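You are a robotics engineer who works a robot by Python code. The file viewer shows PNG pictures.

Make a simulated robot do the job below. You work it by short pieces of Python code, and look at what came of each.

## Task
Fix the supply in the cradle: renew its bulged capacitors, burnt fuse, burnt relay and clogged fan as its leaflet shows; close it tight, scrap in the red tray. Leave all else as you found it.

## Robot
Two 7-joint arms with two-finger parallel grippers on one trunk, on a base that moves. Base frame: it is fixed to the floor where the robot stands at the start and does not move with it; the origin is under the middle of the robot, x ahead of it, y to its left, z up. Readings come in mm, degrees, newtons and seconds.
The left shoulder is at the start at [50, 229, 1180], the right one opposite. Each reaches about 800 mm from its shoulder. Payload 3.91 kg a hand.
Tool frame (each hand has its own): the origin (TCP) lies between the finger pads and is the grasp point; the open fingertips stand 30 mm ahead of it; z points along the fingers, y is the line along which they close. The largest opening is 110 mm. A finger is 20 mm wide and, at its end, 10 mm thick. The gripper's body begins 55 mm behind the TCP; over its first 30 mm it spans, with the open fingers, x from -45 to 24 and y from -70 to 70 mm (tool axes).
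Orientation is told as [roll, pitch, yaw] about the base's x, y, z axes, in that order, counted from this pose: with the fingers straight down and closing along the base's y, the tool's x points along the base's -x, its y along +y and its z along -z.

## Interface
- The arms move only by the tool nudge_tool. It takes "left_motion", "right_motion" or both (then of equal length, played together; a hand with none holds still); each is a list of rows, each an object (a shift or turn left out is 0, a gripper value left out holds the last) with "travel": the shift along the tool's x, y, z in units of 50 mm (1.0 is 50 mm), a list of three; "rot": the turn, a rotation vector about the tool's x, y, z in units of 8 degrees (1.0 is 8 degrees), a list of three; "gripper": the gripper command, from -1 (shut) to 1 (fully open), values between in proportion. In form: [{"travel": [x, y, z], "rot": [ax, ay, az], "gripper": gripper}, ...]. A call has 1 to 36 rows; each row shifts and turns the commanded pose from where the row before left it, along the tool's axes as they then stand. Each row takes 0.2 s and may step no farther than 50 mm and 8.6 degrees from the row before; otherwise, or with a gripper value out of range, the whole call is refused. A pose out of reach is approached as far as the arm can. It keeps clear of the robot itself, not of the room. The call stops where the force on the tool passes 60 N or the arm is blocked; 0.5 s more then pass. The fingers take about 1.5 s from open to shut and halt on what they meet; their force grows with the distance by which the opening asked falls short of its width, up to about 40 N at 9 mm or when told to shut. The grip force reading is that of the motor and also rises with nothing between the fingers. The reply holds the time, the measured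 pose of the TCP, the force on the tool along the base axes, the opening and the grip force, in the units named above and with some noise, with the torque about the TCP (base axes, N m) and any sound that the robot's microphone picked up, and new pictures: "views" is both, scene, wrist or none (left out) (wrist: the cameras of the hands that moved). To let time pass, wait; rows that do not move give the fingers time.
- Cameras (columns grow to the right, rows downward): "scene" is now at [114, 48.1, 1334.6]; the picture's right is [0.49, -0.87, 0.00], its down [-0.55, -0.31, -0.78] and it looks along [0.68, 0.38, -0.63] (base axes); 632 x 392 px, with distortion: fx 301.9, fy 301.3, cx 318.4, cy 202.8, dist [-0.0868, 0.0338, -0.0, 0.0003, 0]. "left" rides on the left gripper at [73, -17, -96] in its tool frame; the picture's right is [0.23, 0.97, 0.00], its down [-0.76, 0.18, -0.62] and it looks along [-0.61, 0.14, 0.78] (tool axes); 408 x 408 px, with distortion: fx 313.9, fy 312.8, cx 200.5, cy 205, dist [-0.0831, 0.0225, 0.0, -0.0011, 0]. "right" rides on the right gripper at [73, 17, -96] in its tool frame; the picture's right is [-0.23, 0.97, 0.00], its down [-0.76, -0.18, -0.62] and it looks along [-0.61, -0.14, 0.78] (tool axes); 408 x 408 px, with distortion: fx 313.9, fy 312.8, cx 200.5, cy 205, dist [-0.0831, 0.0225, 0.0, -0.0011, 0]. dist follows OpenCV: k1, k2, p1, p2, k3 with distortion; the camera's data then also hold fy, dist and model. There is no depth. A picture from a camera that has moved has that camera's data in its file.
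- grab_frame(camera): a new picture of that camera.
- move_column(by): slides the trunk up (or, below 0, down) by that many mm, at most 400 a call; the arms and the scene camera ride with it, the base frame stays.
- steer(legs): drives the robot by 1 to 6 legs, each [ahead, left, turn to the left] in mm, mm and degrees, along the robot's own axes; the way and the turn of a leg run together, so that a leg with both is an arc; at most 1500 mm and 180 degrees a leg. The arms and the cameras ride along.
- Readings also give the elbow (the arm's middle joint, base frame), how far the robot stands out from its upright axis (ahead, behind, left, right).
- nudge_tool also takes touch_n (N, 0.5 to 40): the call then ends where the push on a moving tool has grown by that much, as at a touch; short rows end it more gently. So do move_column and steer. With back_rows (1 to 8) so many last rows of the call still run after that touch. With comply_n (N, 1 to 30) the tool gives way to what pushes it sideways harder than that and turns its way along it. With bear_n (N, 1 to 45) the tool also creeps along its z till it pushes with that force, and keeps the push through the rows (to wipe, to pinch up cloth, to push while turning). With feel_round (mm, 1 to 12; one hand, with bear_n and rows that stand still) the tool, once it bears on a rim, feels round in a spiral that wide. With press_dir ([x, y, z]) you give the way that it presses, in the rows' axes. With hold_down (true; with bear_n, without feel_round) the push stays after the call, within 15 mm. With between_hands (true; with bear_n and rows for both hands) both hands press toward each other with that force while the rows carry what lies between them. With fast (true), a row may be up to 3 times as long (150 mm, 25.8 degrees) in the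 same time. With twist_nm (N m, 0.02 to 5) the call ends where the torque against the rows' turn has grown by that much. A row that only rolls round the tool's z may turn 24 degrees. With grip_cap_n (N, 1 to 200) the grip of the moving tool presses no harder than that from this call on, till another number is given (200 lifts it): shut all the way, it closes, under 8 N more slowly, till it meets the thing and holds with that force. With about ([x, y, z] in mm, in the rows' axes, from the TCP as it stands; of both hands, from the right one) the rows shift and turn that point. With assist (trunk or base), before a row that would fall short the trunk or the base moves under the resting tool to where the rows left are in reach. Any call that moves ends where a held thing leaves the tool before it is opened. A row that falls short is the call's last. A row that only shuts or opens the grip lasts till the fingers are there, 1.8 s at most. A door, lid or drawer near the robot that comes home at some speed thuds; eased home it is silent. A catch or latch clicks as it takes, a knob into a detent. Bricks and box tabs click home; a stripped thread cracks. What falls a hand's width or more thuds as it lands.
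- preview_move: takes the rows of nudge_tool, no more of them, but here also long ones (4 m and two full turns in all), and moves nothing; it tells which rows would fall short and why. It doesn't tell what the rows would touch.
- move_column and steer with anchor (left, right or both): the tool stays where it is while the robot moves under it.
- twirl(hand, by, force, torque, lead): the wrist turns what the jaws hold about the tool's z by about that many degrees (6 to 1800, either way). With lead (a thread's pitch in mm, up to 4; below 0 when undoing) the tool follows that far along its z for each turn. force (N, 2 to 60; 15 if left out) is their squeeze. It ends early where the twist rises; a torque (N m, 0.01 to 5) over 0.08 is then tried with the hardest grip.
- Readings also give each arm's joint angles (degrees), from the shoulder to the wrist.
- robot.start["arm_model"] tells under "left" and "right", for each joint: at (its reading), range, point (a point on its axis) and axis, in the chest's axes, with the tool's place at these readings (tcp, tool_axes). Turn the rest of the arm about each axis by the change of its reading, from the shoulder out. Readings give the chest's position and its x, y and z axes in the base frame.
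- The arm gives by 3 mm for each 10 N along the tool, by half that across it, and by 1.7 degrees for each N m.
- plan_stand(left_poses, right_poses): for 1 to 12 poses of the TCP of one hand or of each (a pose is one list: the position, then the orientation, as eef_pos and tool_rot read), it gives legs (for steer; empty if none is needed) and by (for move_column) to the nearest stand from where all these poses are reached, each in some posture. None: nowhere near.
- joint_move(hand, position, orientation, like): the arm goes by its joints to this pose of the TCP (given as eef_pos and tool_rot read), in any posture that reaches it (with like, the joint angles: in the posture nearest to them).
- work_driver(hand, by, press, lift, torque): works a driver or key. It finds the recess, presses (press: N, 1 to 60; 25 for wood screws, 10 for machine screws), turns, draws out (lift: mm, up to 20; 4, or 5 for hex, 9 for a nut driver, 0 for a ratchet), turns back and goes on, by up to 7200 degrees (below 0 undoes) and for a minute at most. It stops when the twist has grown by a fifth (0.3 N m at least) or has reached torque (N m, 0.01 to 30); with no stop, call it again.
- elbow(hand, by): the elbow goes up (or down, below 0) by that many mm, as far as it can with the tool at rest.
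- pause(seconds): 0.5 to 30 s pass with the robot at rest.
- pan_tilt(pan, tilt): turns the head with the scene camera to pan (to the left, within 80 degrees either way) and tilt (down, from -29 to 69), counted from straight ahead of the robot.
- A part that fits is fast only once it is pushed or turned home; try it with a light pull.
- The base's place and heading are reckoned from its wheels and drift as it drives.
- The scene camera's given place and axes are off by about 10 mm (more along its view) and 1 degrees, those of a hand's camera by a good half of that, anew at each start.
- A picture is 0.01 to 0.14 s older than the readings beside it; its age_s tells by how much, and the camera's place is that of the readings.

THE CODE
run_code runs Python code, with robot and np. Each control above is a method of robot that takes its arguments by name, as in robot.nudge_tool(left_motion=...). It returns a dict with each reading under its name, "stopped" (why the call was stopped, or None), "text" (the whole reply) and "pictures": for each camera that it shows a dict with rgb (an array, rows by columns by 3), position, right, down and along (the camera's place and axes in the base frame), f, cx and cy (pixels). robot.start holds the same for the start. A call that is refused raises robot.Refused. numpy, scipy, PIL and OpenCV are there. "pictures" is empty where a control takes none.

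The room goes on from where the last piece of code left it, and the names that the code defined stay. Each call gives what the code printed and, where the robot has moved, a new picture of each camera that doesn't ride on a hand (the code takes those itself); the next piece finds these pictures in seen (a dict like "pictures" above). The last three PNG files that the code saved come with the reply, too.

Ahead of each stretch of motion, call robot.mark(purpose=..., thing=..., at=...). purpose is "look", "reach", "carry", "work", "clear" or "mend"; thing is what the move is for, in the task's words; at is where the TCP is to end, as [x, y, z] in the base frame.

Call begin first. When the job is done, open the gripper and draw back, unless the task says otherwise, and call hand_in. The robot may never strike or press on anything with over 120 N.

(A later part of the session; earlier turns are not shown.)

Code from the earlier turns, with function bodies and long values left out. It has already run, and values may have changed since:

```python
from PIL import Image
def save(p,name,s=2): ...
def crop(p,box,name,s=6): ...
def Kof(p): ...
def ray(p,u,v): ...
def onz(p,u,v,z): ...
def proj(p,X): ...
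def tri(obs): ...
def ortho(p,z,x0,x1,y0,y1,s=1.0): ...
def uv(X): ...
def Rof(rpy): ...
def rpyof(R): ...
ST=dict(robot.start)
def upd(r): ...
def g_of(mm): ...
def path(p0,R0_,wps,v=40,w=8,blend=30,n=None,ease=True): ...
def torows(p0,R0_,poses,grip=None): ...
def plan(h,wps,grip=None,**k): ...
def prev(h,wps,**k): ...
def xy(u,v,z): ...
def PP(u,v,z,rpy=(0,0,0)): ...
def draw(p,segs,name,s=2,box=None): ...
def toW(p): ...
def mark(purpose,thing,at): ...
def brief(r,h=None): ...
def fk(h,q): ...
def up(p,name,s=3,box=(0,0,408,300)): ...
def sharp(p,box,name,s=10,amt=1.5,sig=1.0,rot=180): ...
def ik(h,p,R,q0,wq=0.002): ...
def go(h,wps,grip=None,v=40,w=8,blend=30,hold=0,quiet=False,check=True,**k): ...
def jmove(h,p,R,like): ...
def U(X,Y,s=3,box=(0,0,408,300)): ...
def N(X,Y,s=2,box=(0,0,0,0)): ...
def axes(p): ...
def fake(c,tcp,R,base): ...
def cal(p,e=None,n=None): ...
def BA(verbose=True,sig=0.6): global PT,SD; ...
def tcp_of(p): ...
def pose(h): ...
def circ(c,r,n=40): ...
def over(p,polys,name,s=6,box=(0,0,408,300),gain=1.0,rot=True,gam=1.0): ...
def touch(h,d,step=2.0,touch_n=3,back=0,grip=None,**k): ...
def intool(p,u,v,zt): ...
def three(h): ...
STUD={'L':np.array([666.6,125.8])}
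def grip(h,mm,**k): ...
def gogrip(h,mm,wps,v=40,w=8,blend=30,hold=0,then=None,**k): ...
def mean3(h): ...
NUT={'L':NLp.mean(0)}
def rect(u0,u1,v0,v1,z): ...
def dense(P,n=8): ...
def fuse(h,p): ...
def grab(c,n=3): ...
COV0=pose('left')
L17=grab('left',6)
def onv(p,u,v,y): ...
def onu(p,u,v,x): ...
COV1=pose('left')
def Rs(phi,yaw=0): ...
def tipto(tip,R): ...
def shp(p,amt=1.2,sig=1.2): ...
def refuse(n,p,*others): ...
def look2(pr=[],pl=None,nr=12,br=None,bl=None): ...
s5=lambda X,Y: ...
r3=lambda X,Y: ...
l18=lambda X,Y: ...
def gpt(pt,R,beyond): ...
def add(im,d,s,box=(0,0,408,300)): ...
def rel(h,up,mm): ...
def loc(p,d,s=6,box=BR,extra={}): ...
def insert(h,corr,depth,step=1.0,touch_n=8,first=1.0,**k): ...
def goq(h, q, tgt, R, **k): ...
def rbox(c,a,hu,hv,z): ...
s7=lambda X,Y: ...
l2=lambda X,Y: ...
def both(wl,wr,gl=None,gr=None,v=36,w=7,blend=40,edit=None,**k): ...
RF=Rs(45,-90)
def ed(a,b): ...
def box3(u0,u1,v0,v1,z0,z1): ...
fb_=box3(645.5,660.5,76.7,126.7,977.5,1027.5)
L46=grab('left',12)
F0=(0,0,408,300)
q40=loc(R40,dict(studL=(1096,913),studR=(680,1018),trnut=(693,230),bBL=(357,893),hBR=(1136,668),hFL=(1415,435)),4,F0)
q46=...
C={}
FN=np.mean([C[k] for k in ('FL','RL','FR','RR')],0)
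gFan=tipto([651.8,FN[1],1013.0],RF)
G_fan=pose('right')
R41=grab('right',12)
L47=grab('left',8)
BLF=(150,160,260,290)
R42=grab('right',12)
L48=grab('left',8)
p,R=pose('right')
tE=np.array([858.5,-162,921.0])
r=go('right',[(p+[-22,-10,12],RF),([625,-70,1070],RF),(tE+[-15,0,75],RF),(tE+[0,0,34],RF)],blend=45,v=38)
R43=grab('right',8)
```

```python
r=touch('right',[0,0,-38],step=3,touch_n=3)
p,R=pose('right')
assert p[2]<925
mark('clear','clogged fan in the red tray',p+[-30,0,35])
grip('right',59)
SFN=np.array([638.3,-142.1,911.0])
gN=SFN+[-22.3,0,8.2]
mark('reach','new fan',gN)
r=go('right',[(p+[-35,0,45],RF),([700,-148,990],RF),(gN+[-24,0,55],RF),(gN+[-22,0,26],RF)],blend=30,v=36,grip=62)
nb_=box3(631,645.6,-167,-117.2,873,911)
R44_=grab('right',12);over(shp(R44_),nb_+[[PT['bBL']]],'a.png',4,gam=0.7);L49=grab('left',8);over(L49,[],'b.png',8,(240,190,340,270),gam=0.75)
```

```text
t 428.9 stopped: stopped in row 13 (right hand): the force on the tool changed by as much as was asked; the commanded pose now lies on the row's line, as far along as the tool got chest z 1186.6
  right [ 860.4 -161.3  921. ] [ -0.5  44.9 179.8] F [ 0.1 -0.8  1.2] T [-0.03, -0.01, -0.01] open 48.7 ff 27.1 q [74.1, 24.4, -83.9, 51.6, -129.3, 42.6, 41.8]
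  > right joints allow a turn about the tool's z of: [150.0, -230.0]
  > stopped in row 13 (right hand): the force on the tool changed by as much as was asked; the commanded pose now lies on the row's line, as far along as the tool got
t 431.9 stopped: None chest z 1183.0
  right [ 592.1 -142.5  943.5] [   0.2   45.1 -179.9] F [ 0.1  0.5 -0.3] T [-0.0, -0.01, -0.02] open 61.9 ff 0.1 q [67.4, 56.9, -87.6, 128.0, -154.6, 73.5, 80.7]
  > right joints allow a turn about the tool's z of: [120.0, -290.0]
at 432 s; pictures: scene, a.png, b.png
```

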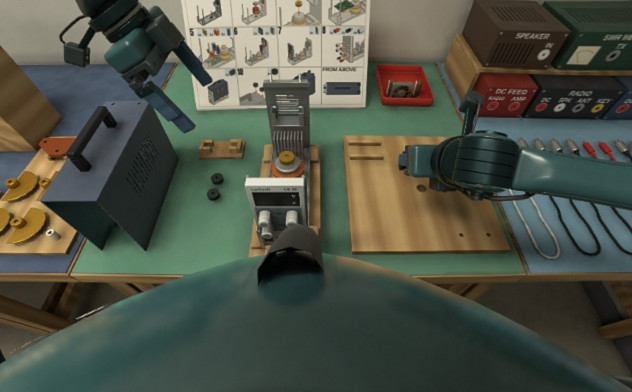

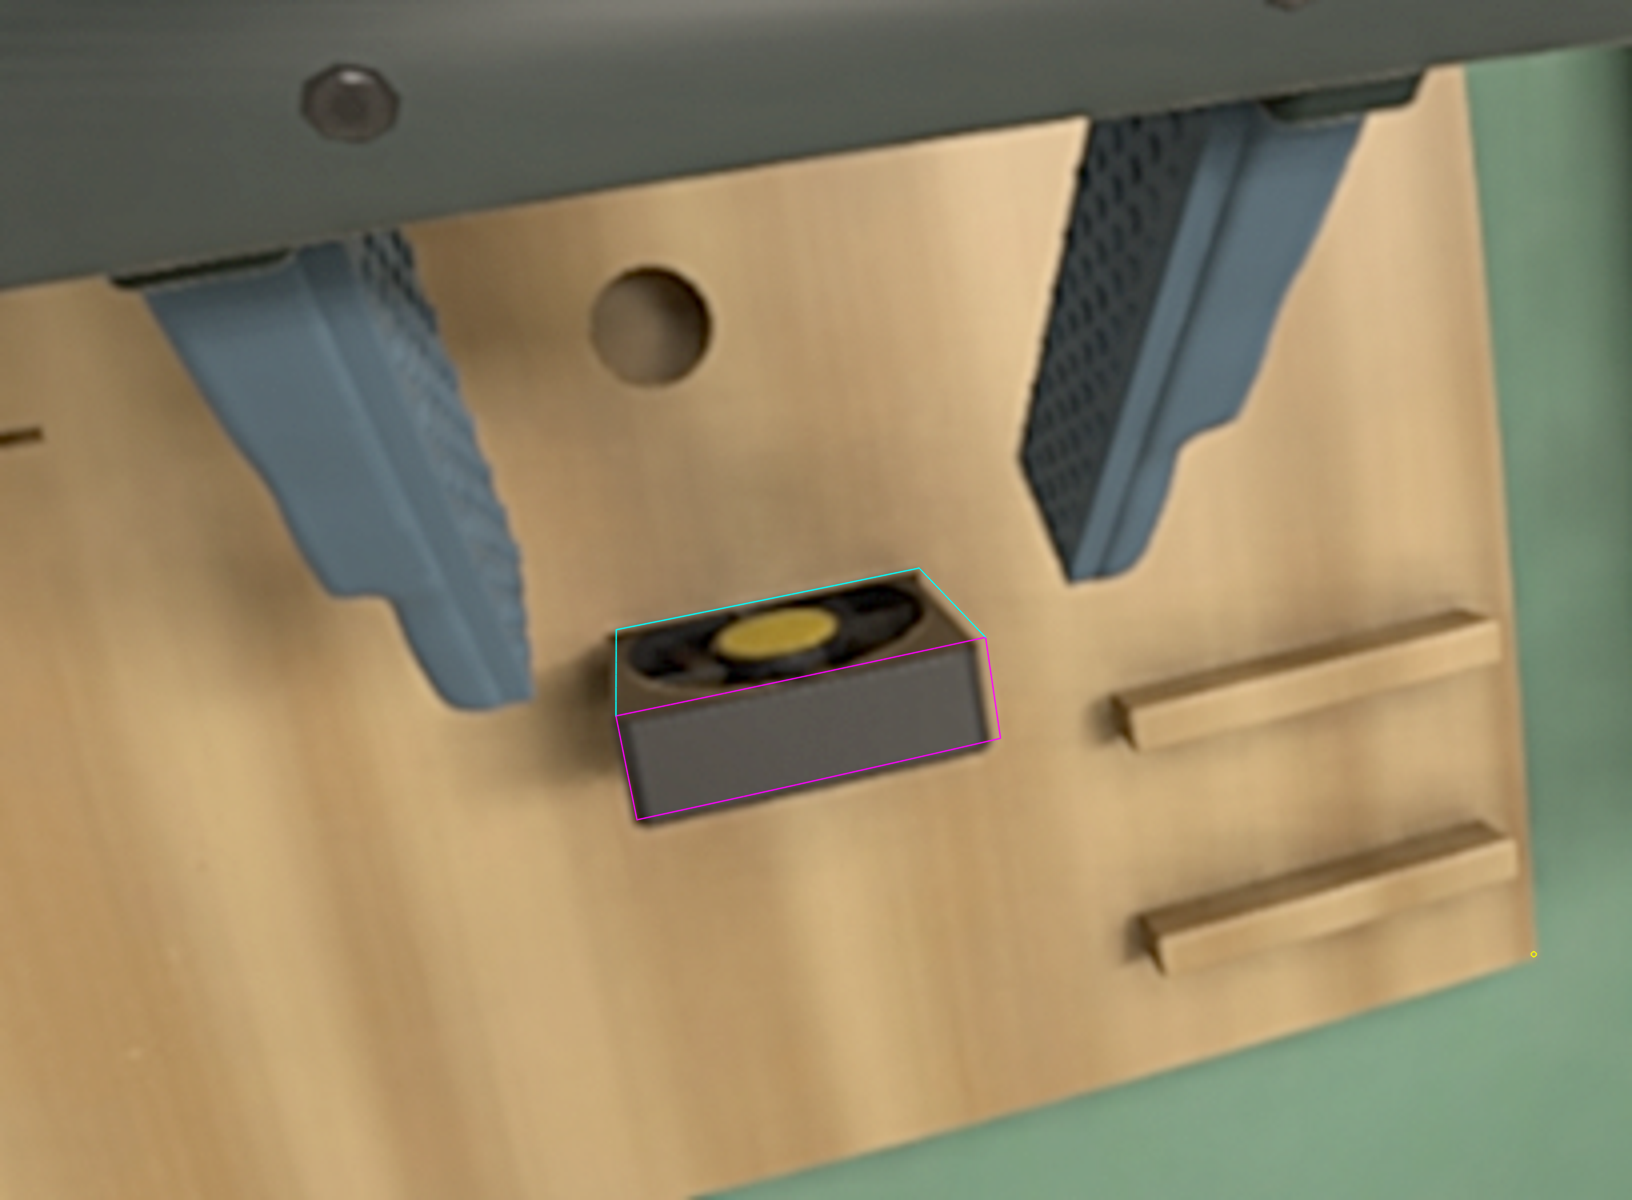

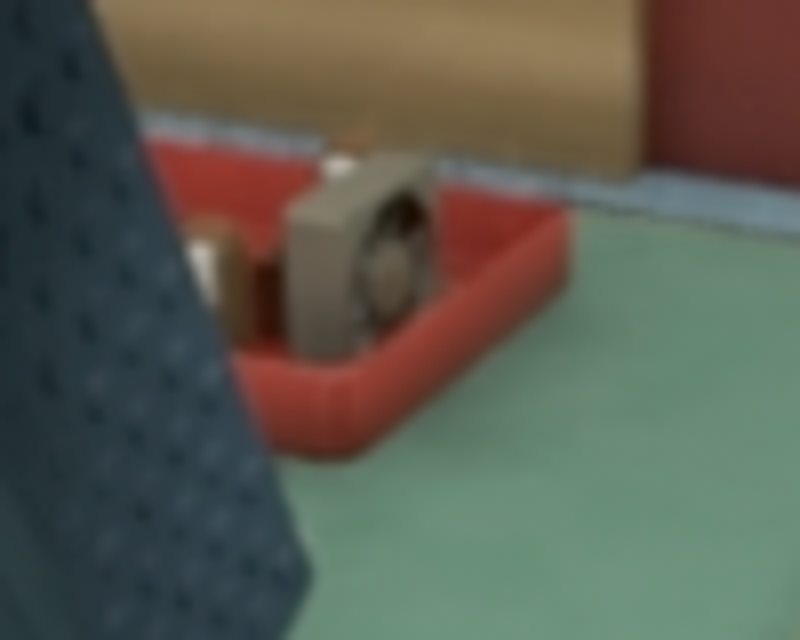

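```python
c=np.array([onz(cal(R44_),*U(*x,4),911) for x in [(622,718),(978,642),(992,744),(640,826)]]);print(c,c.mean(0))
gN=c.mean(0)+[-22.3,0,8.0]
r=go('right',[(gN,RF)],v=6,touch_n=4)
assert r['stopped'] is None
r=grip('right',0,grip_cap_n=30);brief(r,'right')
assert 47<ST['right_opening']<51
R45=grab('right',8)
tN=FN+[-22.3,0.3,8.0]
mark('carry','new fan to its pocket',tN)
r=touch('right',[0,0,18],step=4,touch_n=15)
p,R=pose('right');hv=tN+[-2,0,31]
r=go('right',[(p+[-3,10,70],RF),([605,20,1080],RF),(hv+[-14,0,8],RF),(hv,RF)],blend=40,v=36)
R46=grab('right',12);L50=grab('left',8);over(shp(R46),fb_,'a.png',4,gam=0.7);over(L50,[],'b.png',8,BLF,gam=0.75);print(three('right'))
```

```text
[[ 631.4 -166.3  911. ]
 [ 631.4 -118.3  911. ]
 [ 646.1 -118.5  911. ]
 [ 646.5 -166.8  911. ]] [ 638.9 -142.5  911. ]
t 433.8 stopped: None chest z 1183.0
  right [ 617.2 -142.4  919.1] [   0.3   45.1 -179.8] F [ 0.3 -0.8  0.2] T [-0.01, 0.0, 0.02] open 61.9 ff 0.1 q [65.4, 54.1, -88.0, 121.0, -156.5, 69.2, 79.8]
  > right joints allow a turn about the tool's z of: [120.0, -290.0]
t 434.8 stopped: None chest z 1183.0
  right [ 617.1 -142.5  919.1] [   0.3   45.1 -179.8] F [ 0.1 -0.6 -0.6] T [0.01, 0.01, -0.01] open 48.7 ff 27.3 q [65.4, 54.1, -88.0, 121.0, -156.5, 69.2, 79.8]
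  > left_mean force: [-0.04, 0.08, -0.17]
  > right_mean force: [-0.12, 0.27, 0.19]
  > right joints allow a turn about the tool's z of: [120.0, -290.0]
t 436.3 stopped: None chest z 1187.1
  right [ 617.4 -142.1  936.8] [   0.3   45.1 -179.7] F [-0.3  0.6 -0.3] T [0.03, 0.01, 0.02] open 48.7 ff 27.5 q [67.6, 54.4, -87.9, 122.0, -154.1, 70.3, 79.1]
  > right joints allow a turn about the tool's z of: [120.0, -290.0]
t 439.0 stopped: None chest z 1183.9
  right [ 628.7  101.  1068. ] [ -0.3  45.2 179.8] F [ 1.   0.5 -0.4] T [0.0, 0.01, 0.0] open 48.7 ff 27.2 q [85.2, 8.5, -81.9, 100.7, -138.9, 96.7, 85.5]
  > right joints allow a turn about the tool's z of: [110.0, -280.0]
[[ 629.3  101.9 1068.3]
 [ 628.7  101.  1068. ]
 [ 628.8  101.4 1068.2]]
at 439 s; pictures: scene, a.png, b.png
```

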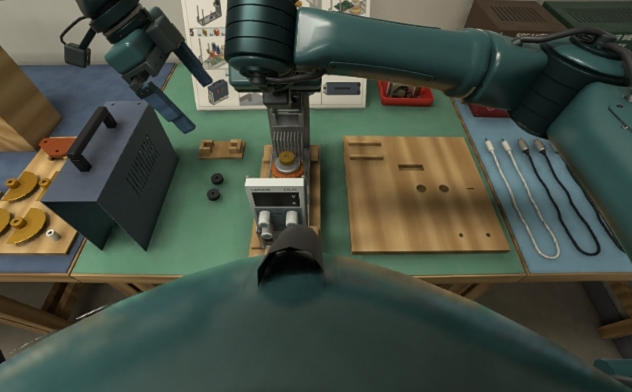

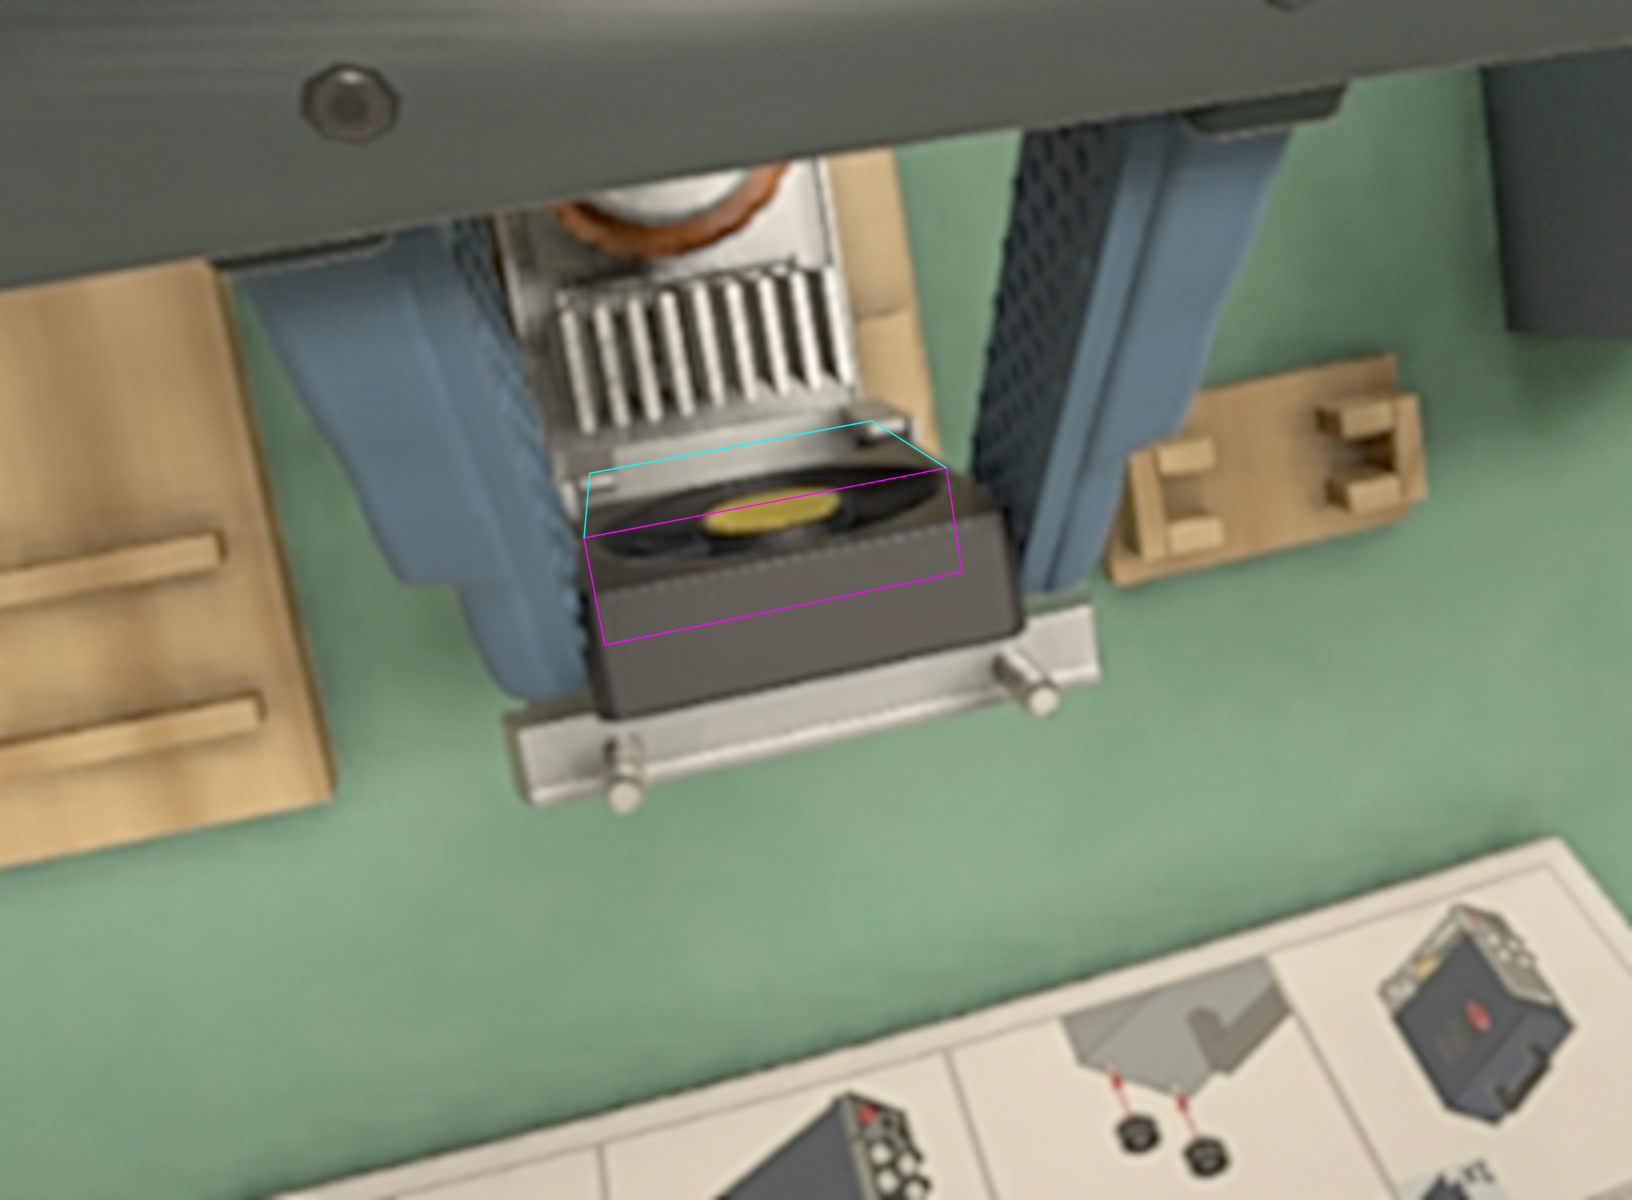

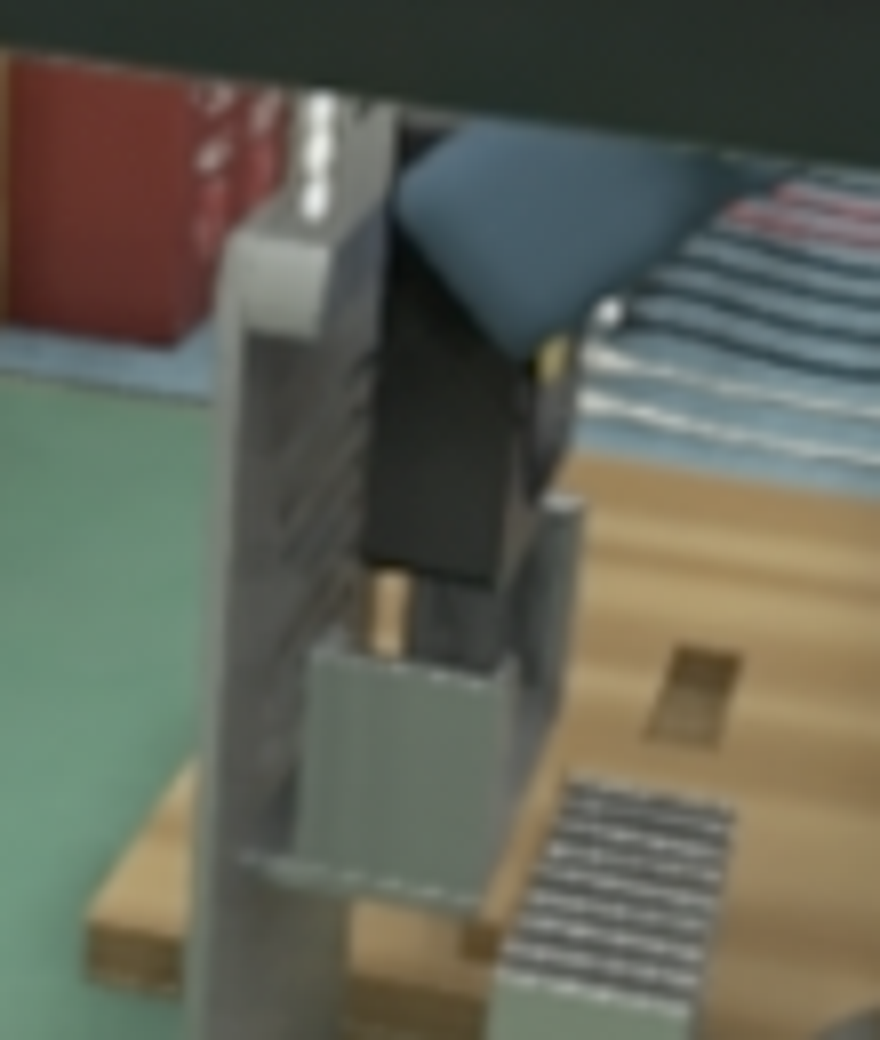

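```python
q=loc(R46,dict(studL=(1041,699),studR=(623,794),bBL=(332,798),hBR=(1117,585),hFL=(1394,355)),4,F0)
zt=q['tcp'][2]-(919.1-911)
c=np.array([onz(cal(q),*U(*x,4),zt) for x in [(592,592),(1004,512),(1020,629),(610,720)]]);print(c,c.mean(0),FN)
print('bottom left edge',[onv(cal(q46),*U(*x,8,BLF),126) for x in [(362,567),(495,588)]],'pocket',[onv(cal(q46),*U(*x,8,BLF),129.5) for x in [(312,655),(510,683)]])
corr=np.clip((FN-c.mean(0))[:2],-2,2);print(corr)
mark('work','new fan: slide down into its pocket',tN)
r=insert('right',corr,40,step=1.5,touch_n=7,first=3)
R47=grab('right',12);L51=grab('left',8);over(shp(R47),fb_,'a.png',4,gam=0.7);over(L51,fb_,'b.png',8,BLF,gam=0.75);print(three('right'))
```

```text
loc [ 629.1  101.6 1067.4] [0.42, 0.59, -0.6, -0.01, 0.11, -0.07] [[-0.2, -0.2], [0.1, 0.0], [-0.2, 0.4], [0.4, -0.0], [0.0, -0.1]]
[[ 644.8   79.  1059.3]
 [ 645.1  125.3 1059.3]
 [ 659.   125.2 1059.3]
 [ 659.3   78.2 1059.3]] [ 652.   101.9 1059.3] [ 652.8  101.7 1027.6]
bottom left edge [array([ 659. ,  126. , 1013.1]), array([ 644.8,  126. , 1013.3])] pocket [array([ 662.8,  129.5, 1003.7]), array([ 641.6,  129.5, 1004.5])]
[ 0.8 -0.2]
t 444.9 stopped: stopped in row 27 (right hand): the force on the tool changed by as much as was asked; the commanded pose now lies on the row's line, as far along as the tool got chest z 1183.8
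  right [ 629.4  101.4 1034.5] [ -0.3  45.1 179.8] F [1.1 0.3 0.2] T [-0.02, -0.08, 0.01] open 48.7 ff 27.0 q [82.1, 8.8, -84.8, 100.6, -142.2, 94.5, 87.2]
  > right joints allow a turn about the tool's z of: [100.0, -290.0]
  > stopped in row 27 (right hand): the force on the tool changed by as much as was asked; the commanded pose now lies on the row's line, as far along as the tool got
[[ 629.9  102.1 1035.4]
 [ 629.4  101.4 1034.5]
 [ 629.2  101.2 1034.2]]
at 445 s; pictures: scene, a.png, b.png
```

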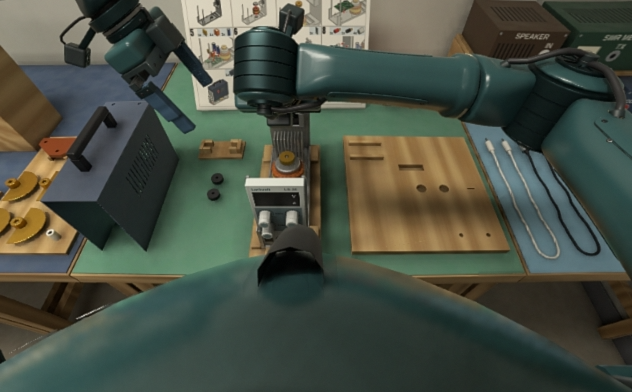

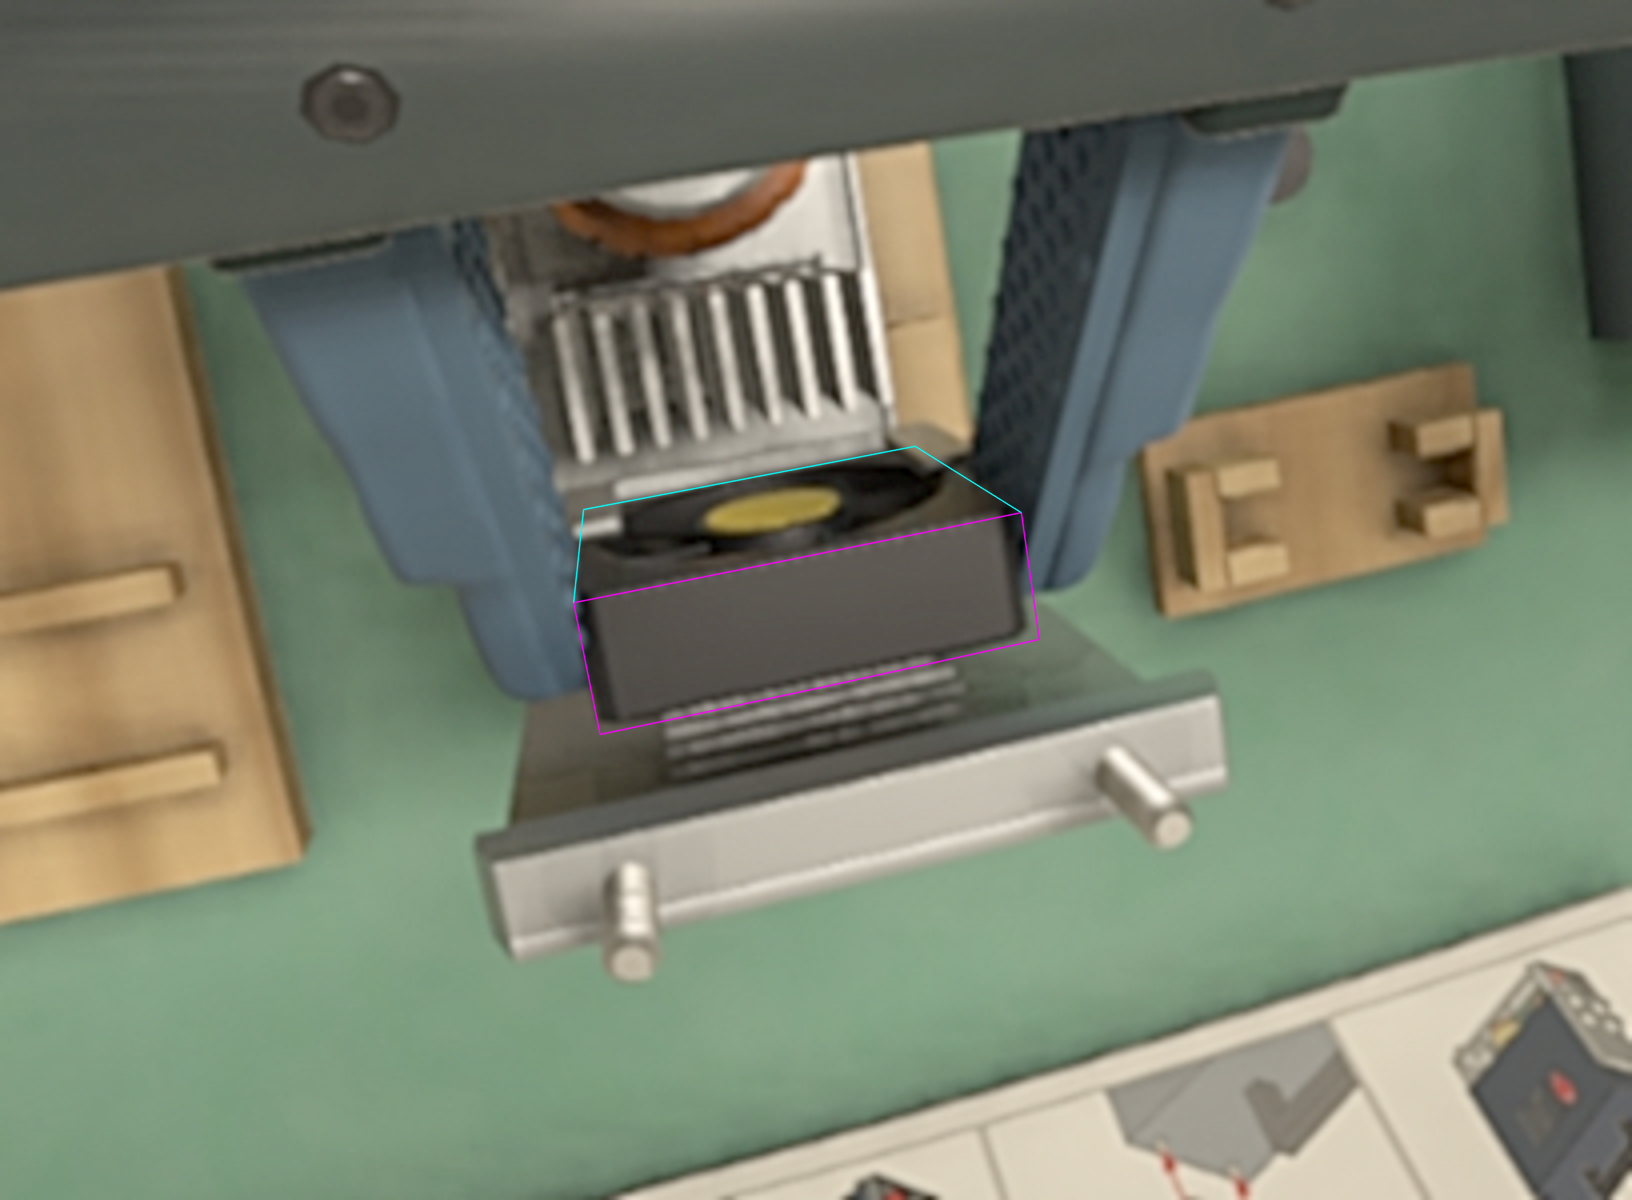

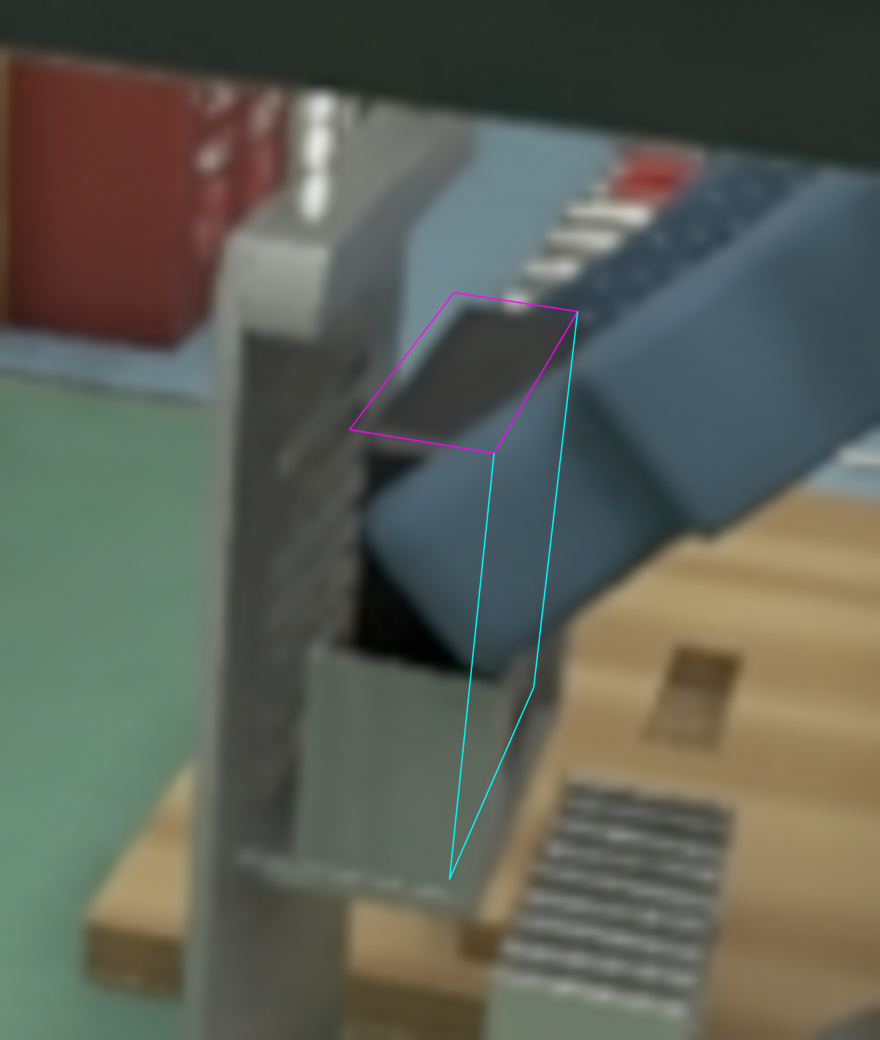

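```python
mark('clear','new fan in its pocket',[600,101,1065])
grip('right',60)
L52=grab('left',12);over(L52,fb_,'c.png',8,BLF,gam=0.75)
p,R=pose('right')
mark('reach','cover (handle)',COV1[0])
Rc1=COV1[1]
r=both([([600,305,1118],Rof([0,-12,-52])),([561.6,389.5,1112],Rc1),([561.6,389.5,1082],Rc1)],[(p+[-38,0,42],RF),([570,-20,1085],Rs(55,-55)),([565,-110,1075],Rs(78,0))],gl=36,blend=30,edit=lambda a,b:b[4].update(gripper=1.0))
R48=grab('right',12);L53=grab('left',8);over(shp(R48),fb_,'a.png',3,gam=0.75);over(L53,[dense(rect(504,611,383.3,396.3,1043))],'b.png',3,gam=0.7);S8=grab('scene',12)
```

```text
t 449.1 stopped: None chest z 1183.6
  left [ 562.4  389.5 1081.1] [-0.4 -0.2 -0. ] F [-0.3  0.2  0.1] T [-0.02, -0.03, -0.01] open 35.6 ff 0.0 q [125.5, 62.4, -118.9, 103.2, 106.1, -89.3, 36.6]
  right [ 564.7 -108.9 1075.9] [ -1.6  78.2 -91.6] F [-0.3 -0.5 -0.5] T [-0.01, -0.02, 0.0] open 109.6 ff 0.1 q [59.8, 65.6, -64.4, 102.0, -26.5, 57.2, -81.6]
  > left joints allow a turn about the tool's z of: [210.0, -140.0]
  > right joints allow a turn about the tool's z of: [290.0, -120.0]
at 449 s; pictures: scene, c.png, a.png, b.png
```

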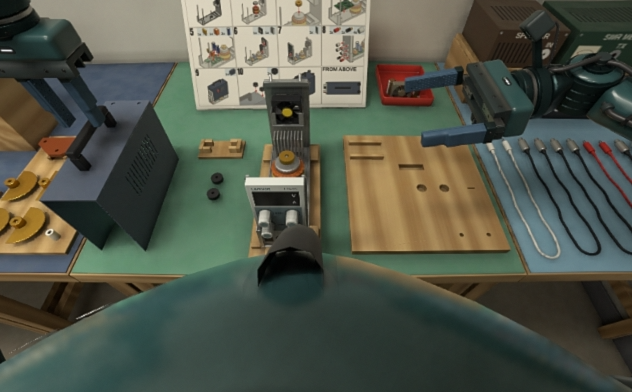

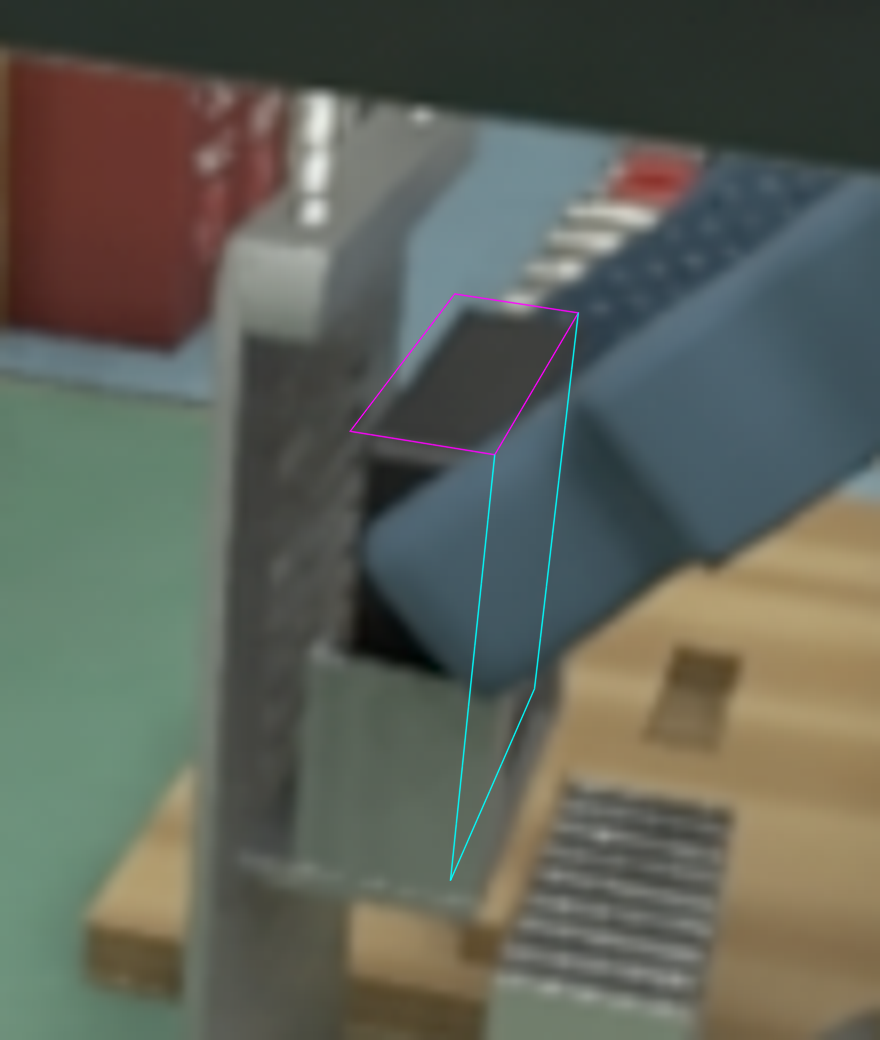

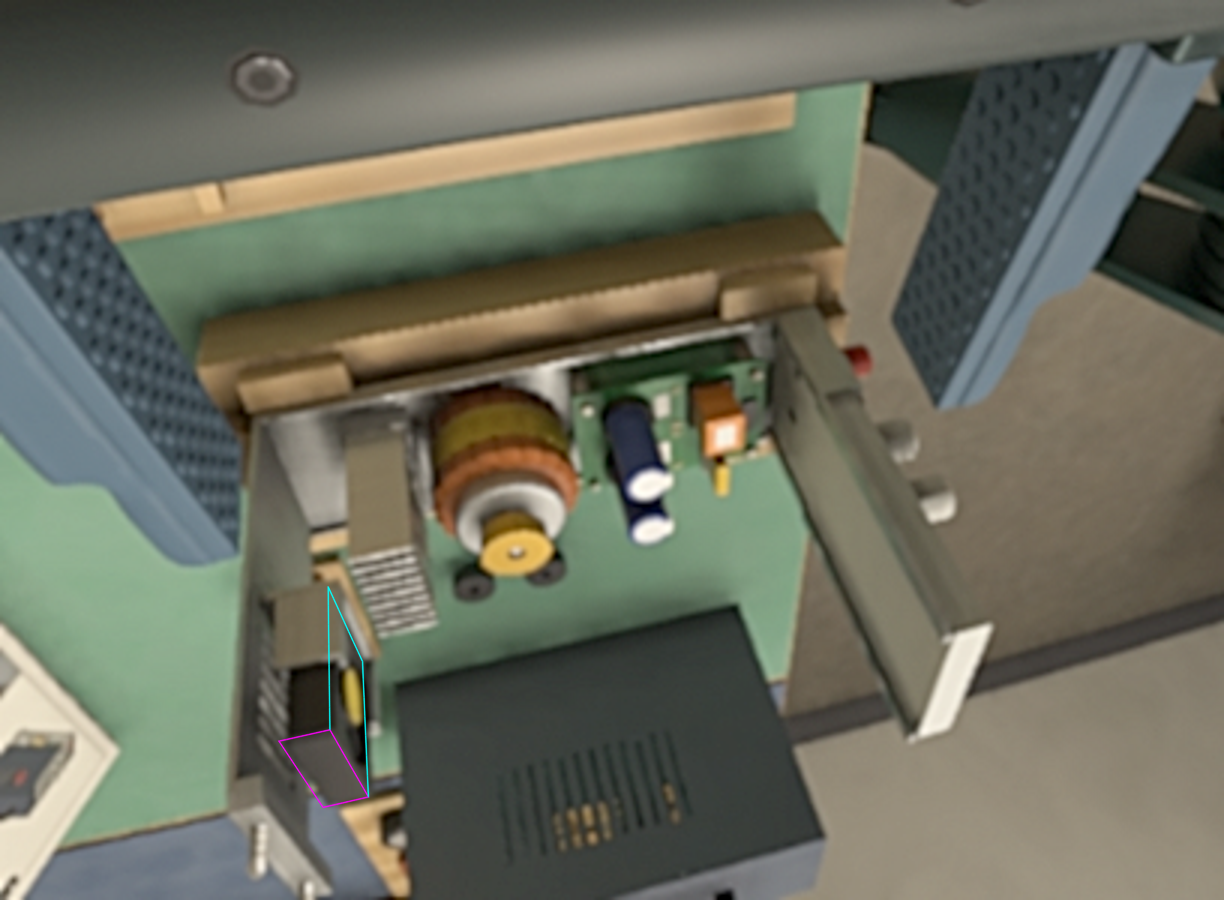

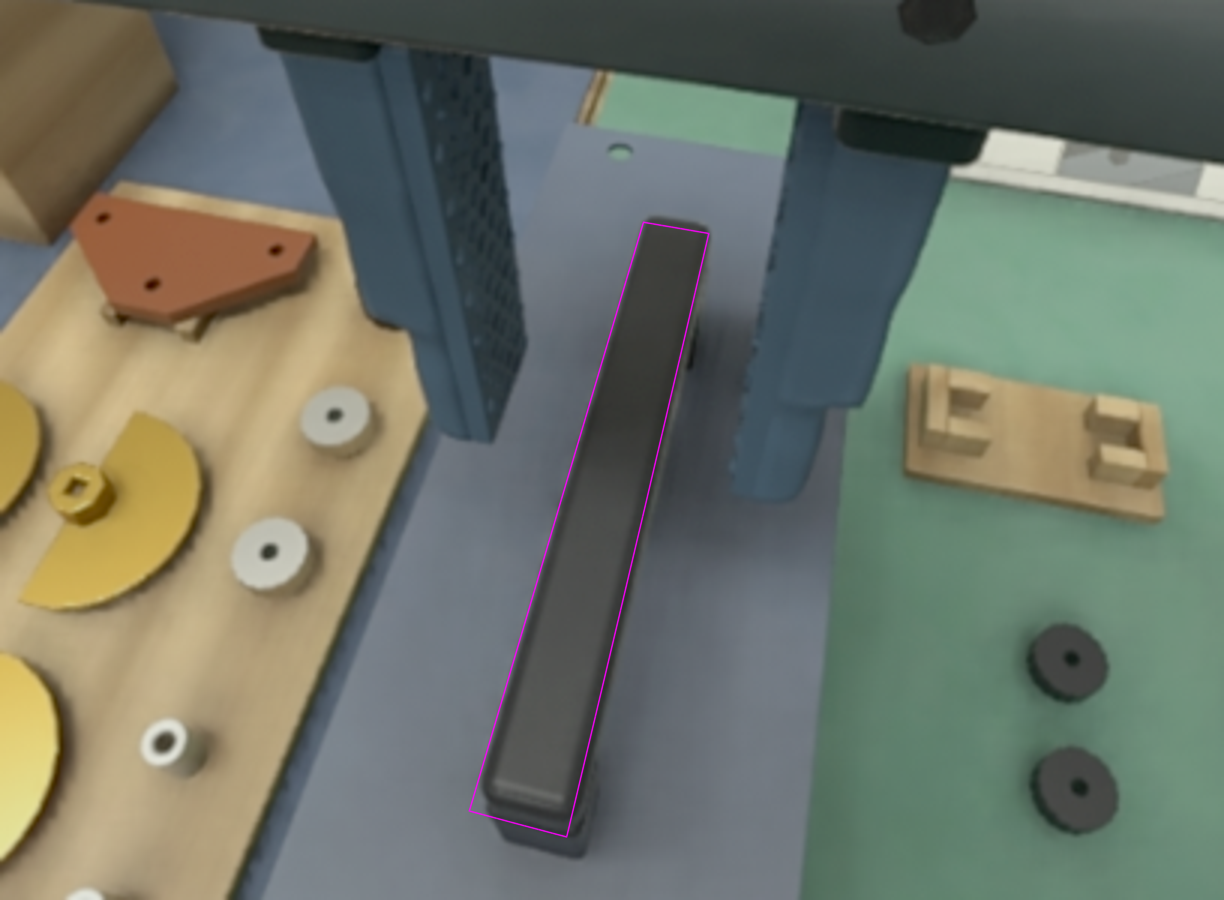

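```python
print(pose('left'))
print(PT)
print(COV0, COV1, STUD, NUT)
```

```text
(array([ 562.4,  389.5, 1081.1]), array([[-1.,  0.,  0.],
       [ 0.,  1., -0.],
       [-0., -0., -1.]]))
{'leafBL': array([840.9, 348.6, 864.8]), 'leafBR': array([851.7, -70.4, 861.7]), 'g10': array([891. , 241.5, 944.6]), 'g11': array([890.9, 141.2, 945.8]), 'hFL': array([674.1, 304.5, 865.1]), 'hFR': array([674.6, 209.1, 864.5]), 'hBR': array([723. , 208.8, 867.8]), 'hBL': array([723.3, 304.6, 865.5]), 'nutL': array([ 666.7,  126. , 1065.1]), 'nutR': array([ 667.1,   78.1, 1064.4]), 'bBL': array([734.2,  -7.9, 871.1]), 'bFL': array([449.5,  -7.8, 873.6]), 'hole1': array([ 479.3, -201.8,  873.2]), 'hole2': array([ 479.2, -251.6,  873. ]), 'nb1': array([639.1, 513.1, 883.6]), 'nb2': array([584.5, 513.4, 882.5]), 'nb3': array([519.7, 514.6, 890.5]), 'nb4': array([705.1, 567.5, 889. ]), 'covBL': array([ 674.9,  142.7, 1050.1]), 'covBR': array([ 674.9,   61.9, 1050.5]), 'studL': array([ 666.9,  125.9, 1061.5]), 'covFL': array([ 458.5,  143.2, 1045.8]), 'covFR': array([ 454.5,   61.4, 1050.4]), 'capR': array([530.1,  88. , 954.9]), 'capL': array([530.1, 116.5, 954.8]), 'relay': array([495.4,  88. , 937.7]), 'relRR': array([502.6,  79. , 937.4]), 'relFR': array([488.3,  78.6, 937.1]), 'relFL': array([488.2,  97. , 936.9]), 'relRL': array([502.7,  97.6, 937.2]), 'fuseR': array([495.6, 107.6, 937.8]), 'fuseL': array([495.8, 125.7, 937.3]), 'padR': array([515.2,  87.7, 916.1]), 'padL': array([515.1, 116.6, 915.9]), 'r1': array([509.5,  78.9, 916.8]), 'r2': array([509.6, 100. , 917. ]), 'r3': array([509.6, 104.8, 917.1]), 'r4': array([509.6, 125.7, 916.8]), 'pinRR': array([546.3,  77.9, 919.3]), 'pinFR': array([476.6,  78.1, 919. ]), 'pinRL': array([546.3, 125.9, 919.3]), 'pinFL': array([476.7, 125.8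, 919.3]), 'trnut': array([582.7, 101.7, 960.7]), 'tabR': array([571.9, 249.3, 872.7]), 'tabL': array([611.5, 249.5, 872.5]), 'sprel': array([570. , -77.6, 895.6]), 'sp1': array([ 584.5, -152.3,  900.4]), 'sp2': array([ 584. , -197.3,  900.6]), 'spfuse': array([ 583.9, -251.6,  887. ]), 'fanRL': array([ 645.6, -118.3,  911.2]), 'fanRR': array([ 645.7, -165.9,  910.6]), 'fanFLb': array([ 630.8, -116.7,  873.7]), 'fanFRb': array([ 631.1, -167.1,  874.5]), 'fanlab': array([ 631.2, -141.9,  888.3]), 'trayRL': array([1017.7, -118.1,  882.7]), 'studR': array([ 667. ,   78.1, 1061.4])}
(array([ 561.3,  101.7, 1089.9]), array([[-1.,  0.,  0.],
       [ 0.,  1., -0.],
       [-0., -0., -1.]])) (array([ 561.6,  389.5, 1047.7]), array([[-1.,  0.,  0.],
       [ 0.,  1., -0.],
       [-0., -0., -1.]])) {'L': array([666.6, 125.8]), 'R': array([666.9,  78.3])} {'L': array([611.8, 249.6, 891. ]), 'R': array([571.5, 250. , 891.3])}
at 449 s; pictures: none, as the robot has not moved
```

```python
L54=grab('left',3);R49=grab('right',3);S54=grab('scene',3)
over(L54,[],'l.png',3,F0);over(R49,[],'r.png',3,(0,0,408,408));over(S54,[],'s.png',2,(0,0,632,392))
print(three('left'))
over(L17,[],'l17.png',3,F0)
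a=Image.open('l.png');b=Image.open('l17.png');c=Image.new('RGB',(a.width*2,a.height));c.paste(a,(0,0));c.paste(b,(a.width,0));c.resize((c.width*2//3,c.height*2//3)).save('l.png')
over(R49,[],'r.png',3,(0,0,408,408));over(S54,[],'s.png',2,(0,0,632,392))
```

```text
[[ 562.1  390.7 1082. ]
 [ 562.4  389.5 1081.1]
 [ 563.5  390.2 1081.9]]
at 449 s; pictures: l.png, r.png, s.png
```

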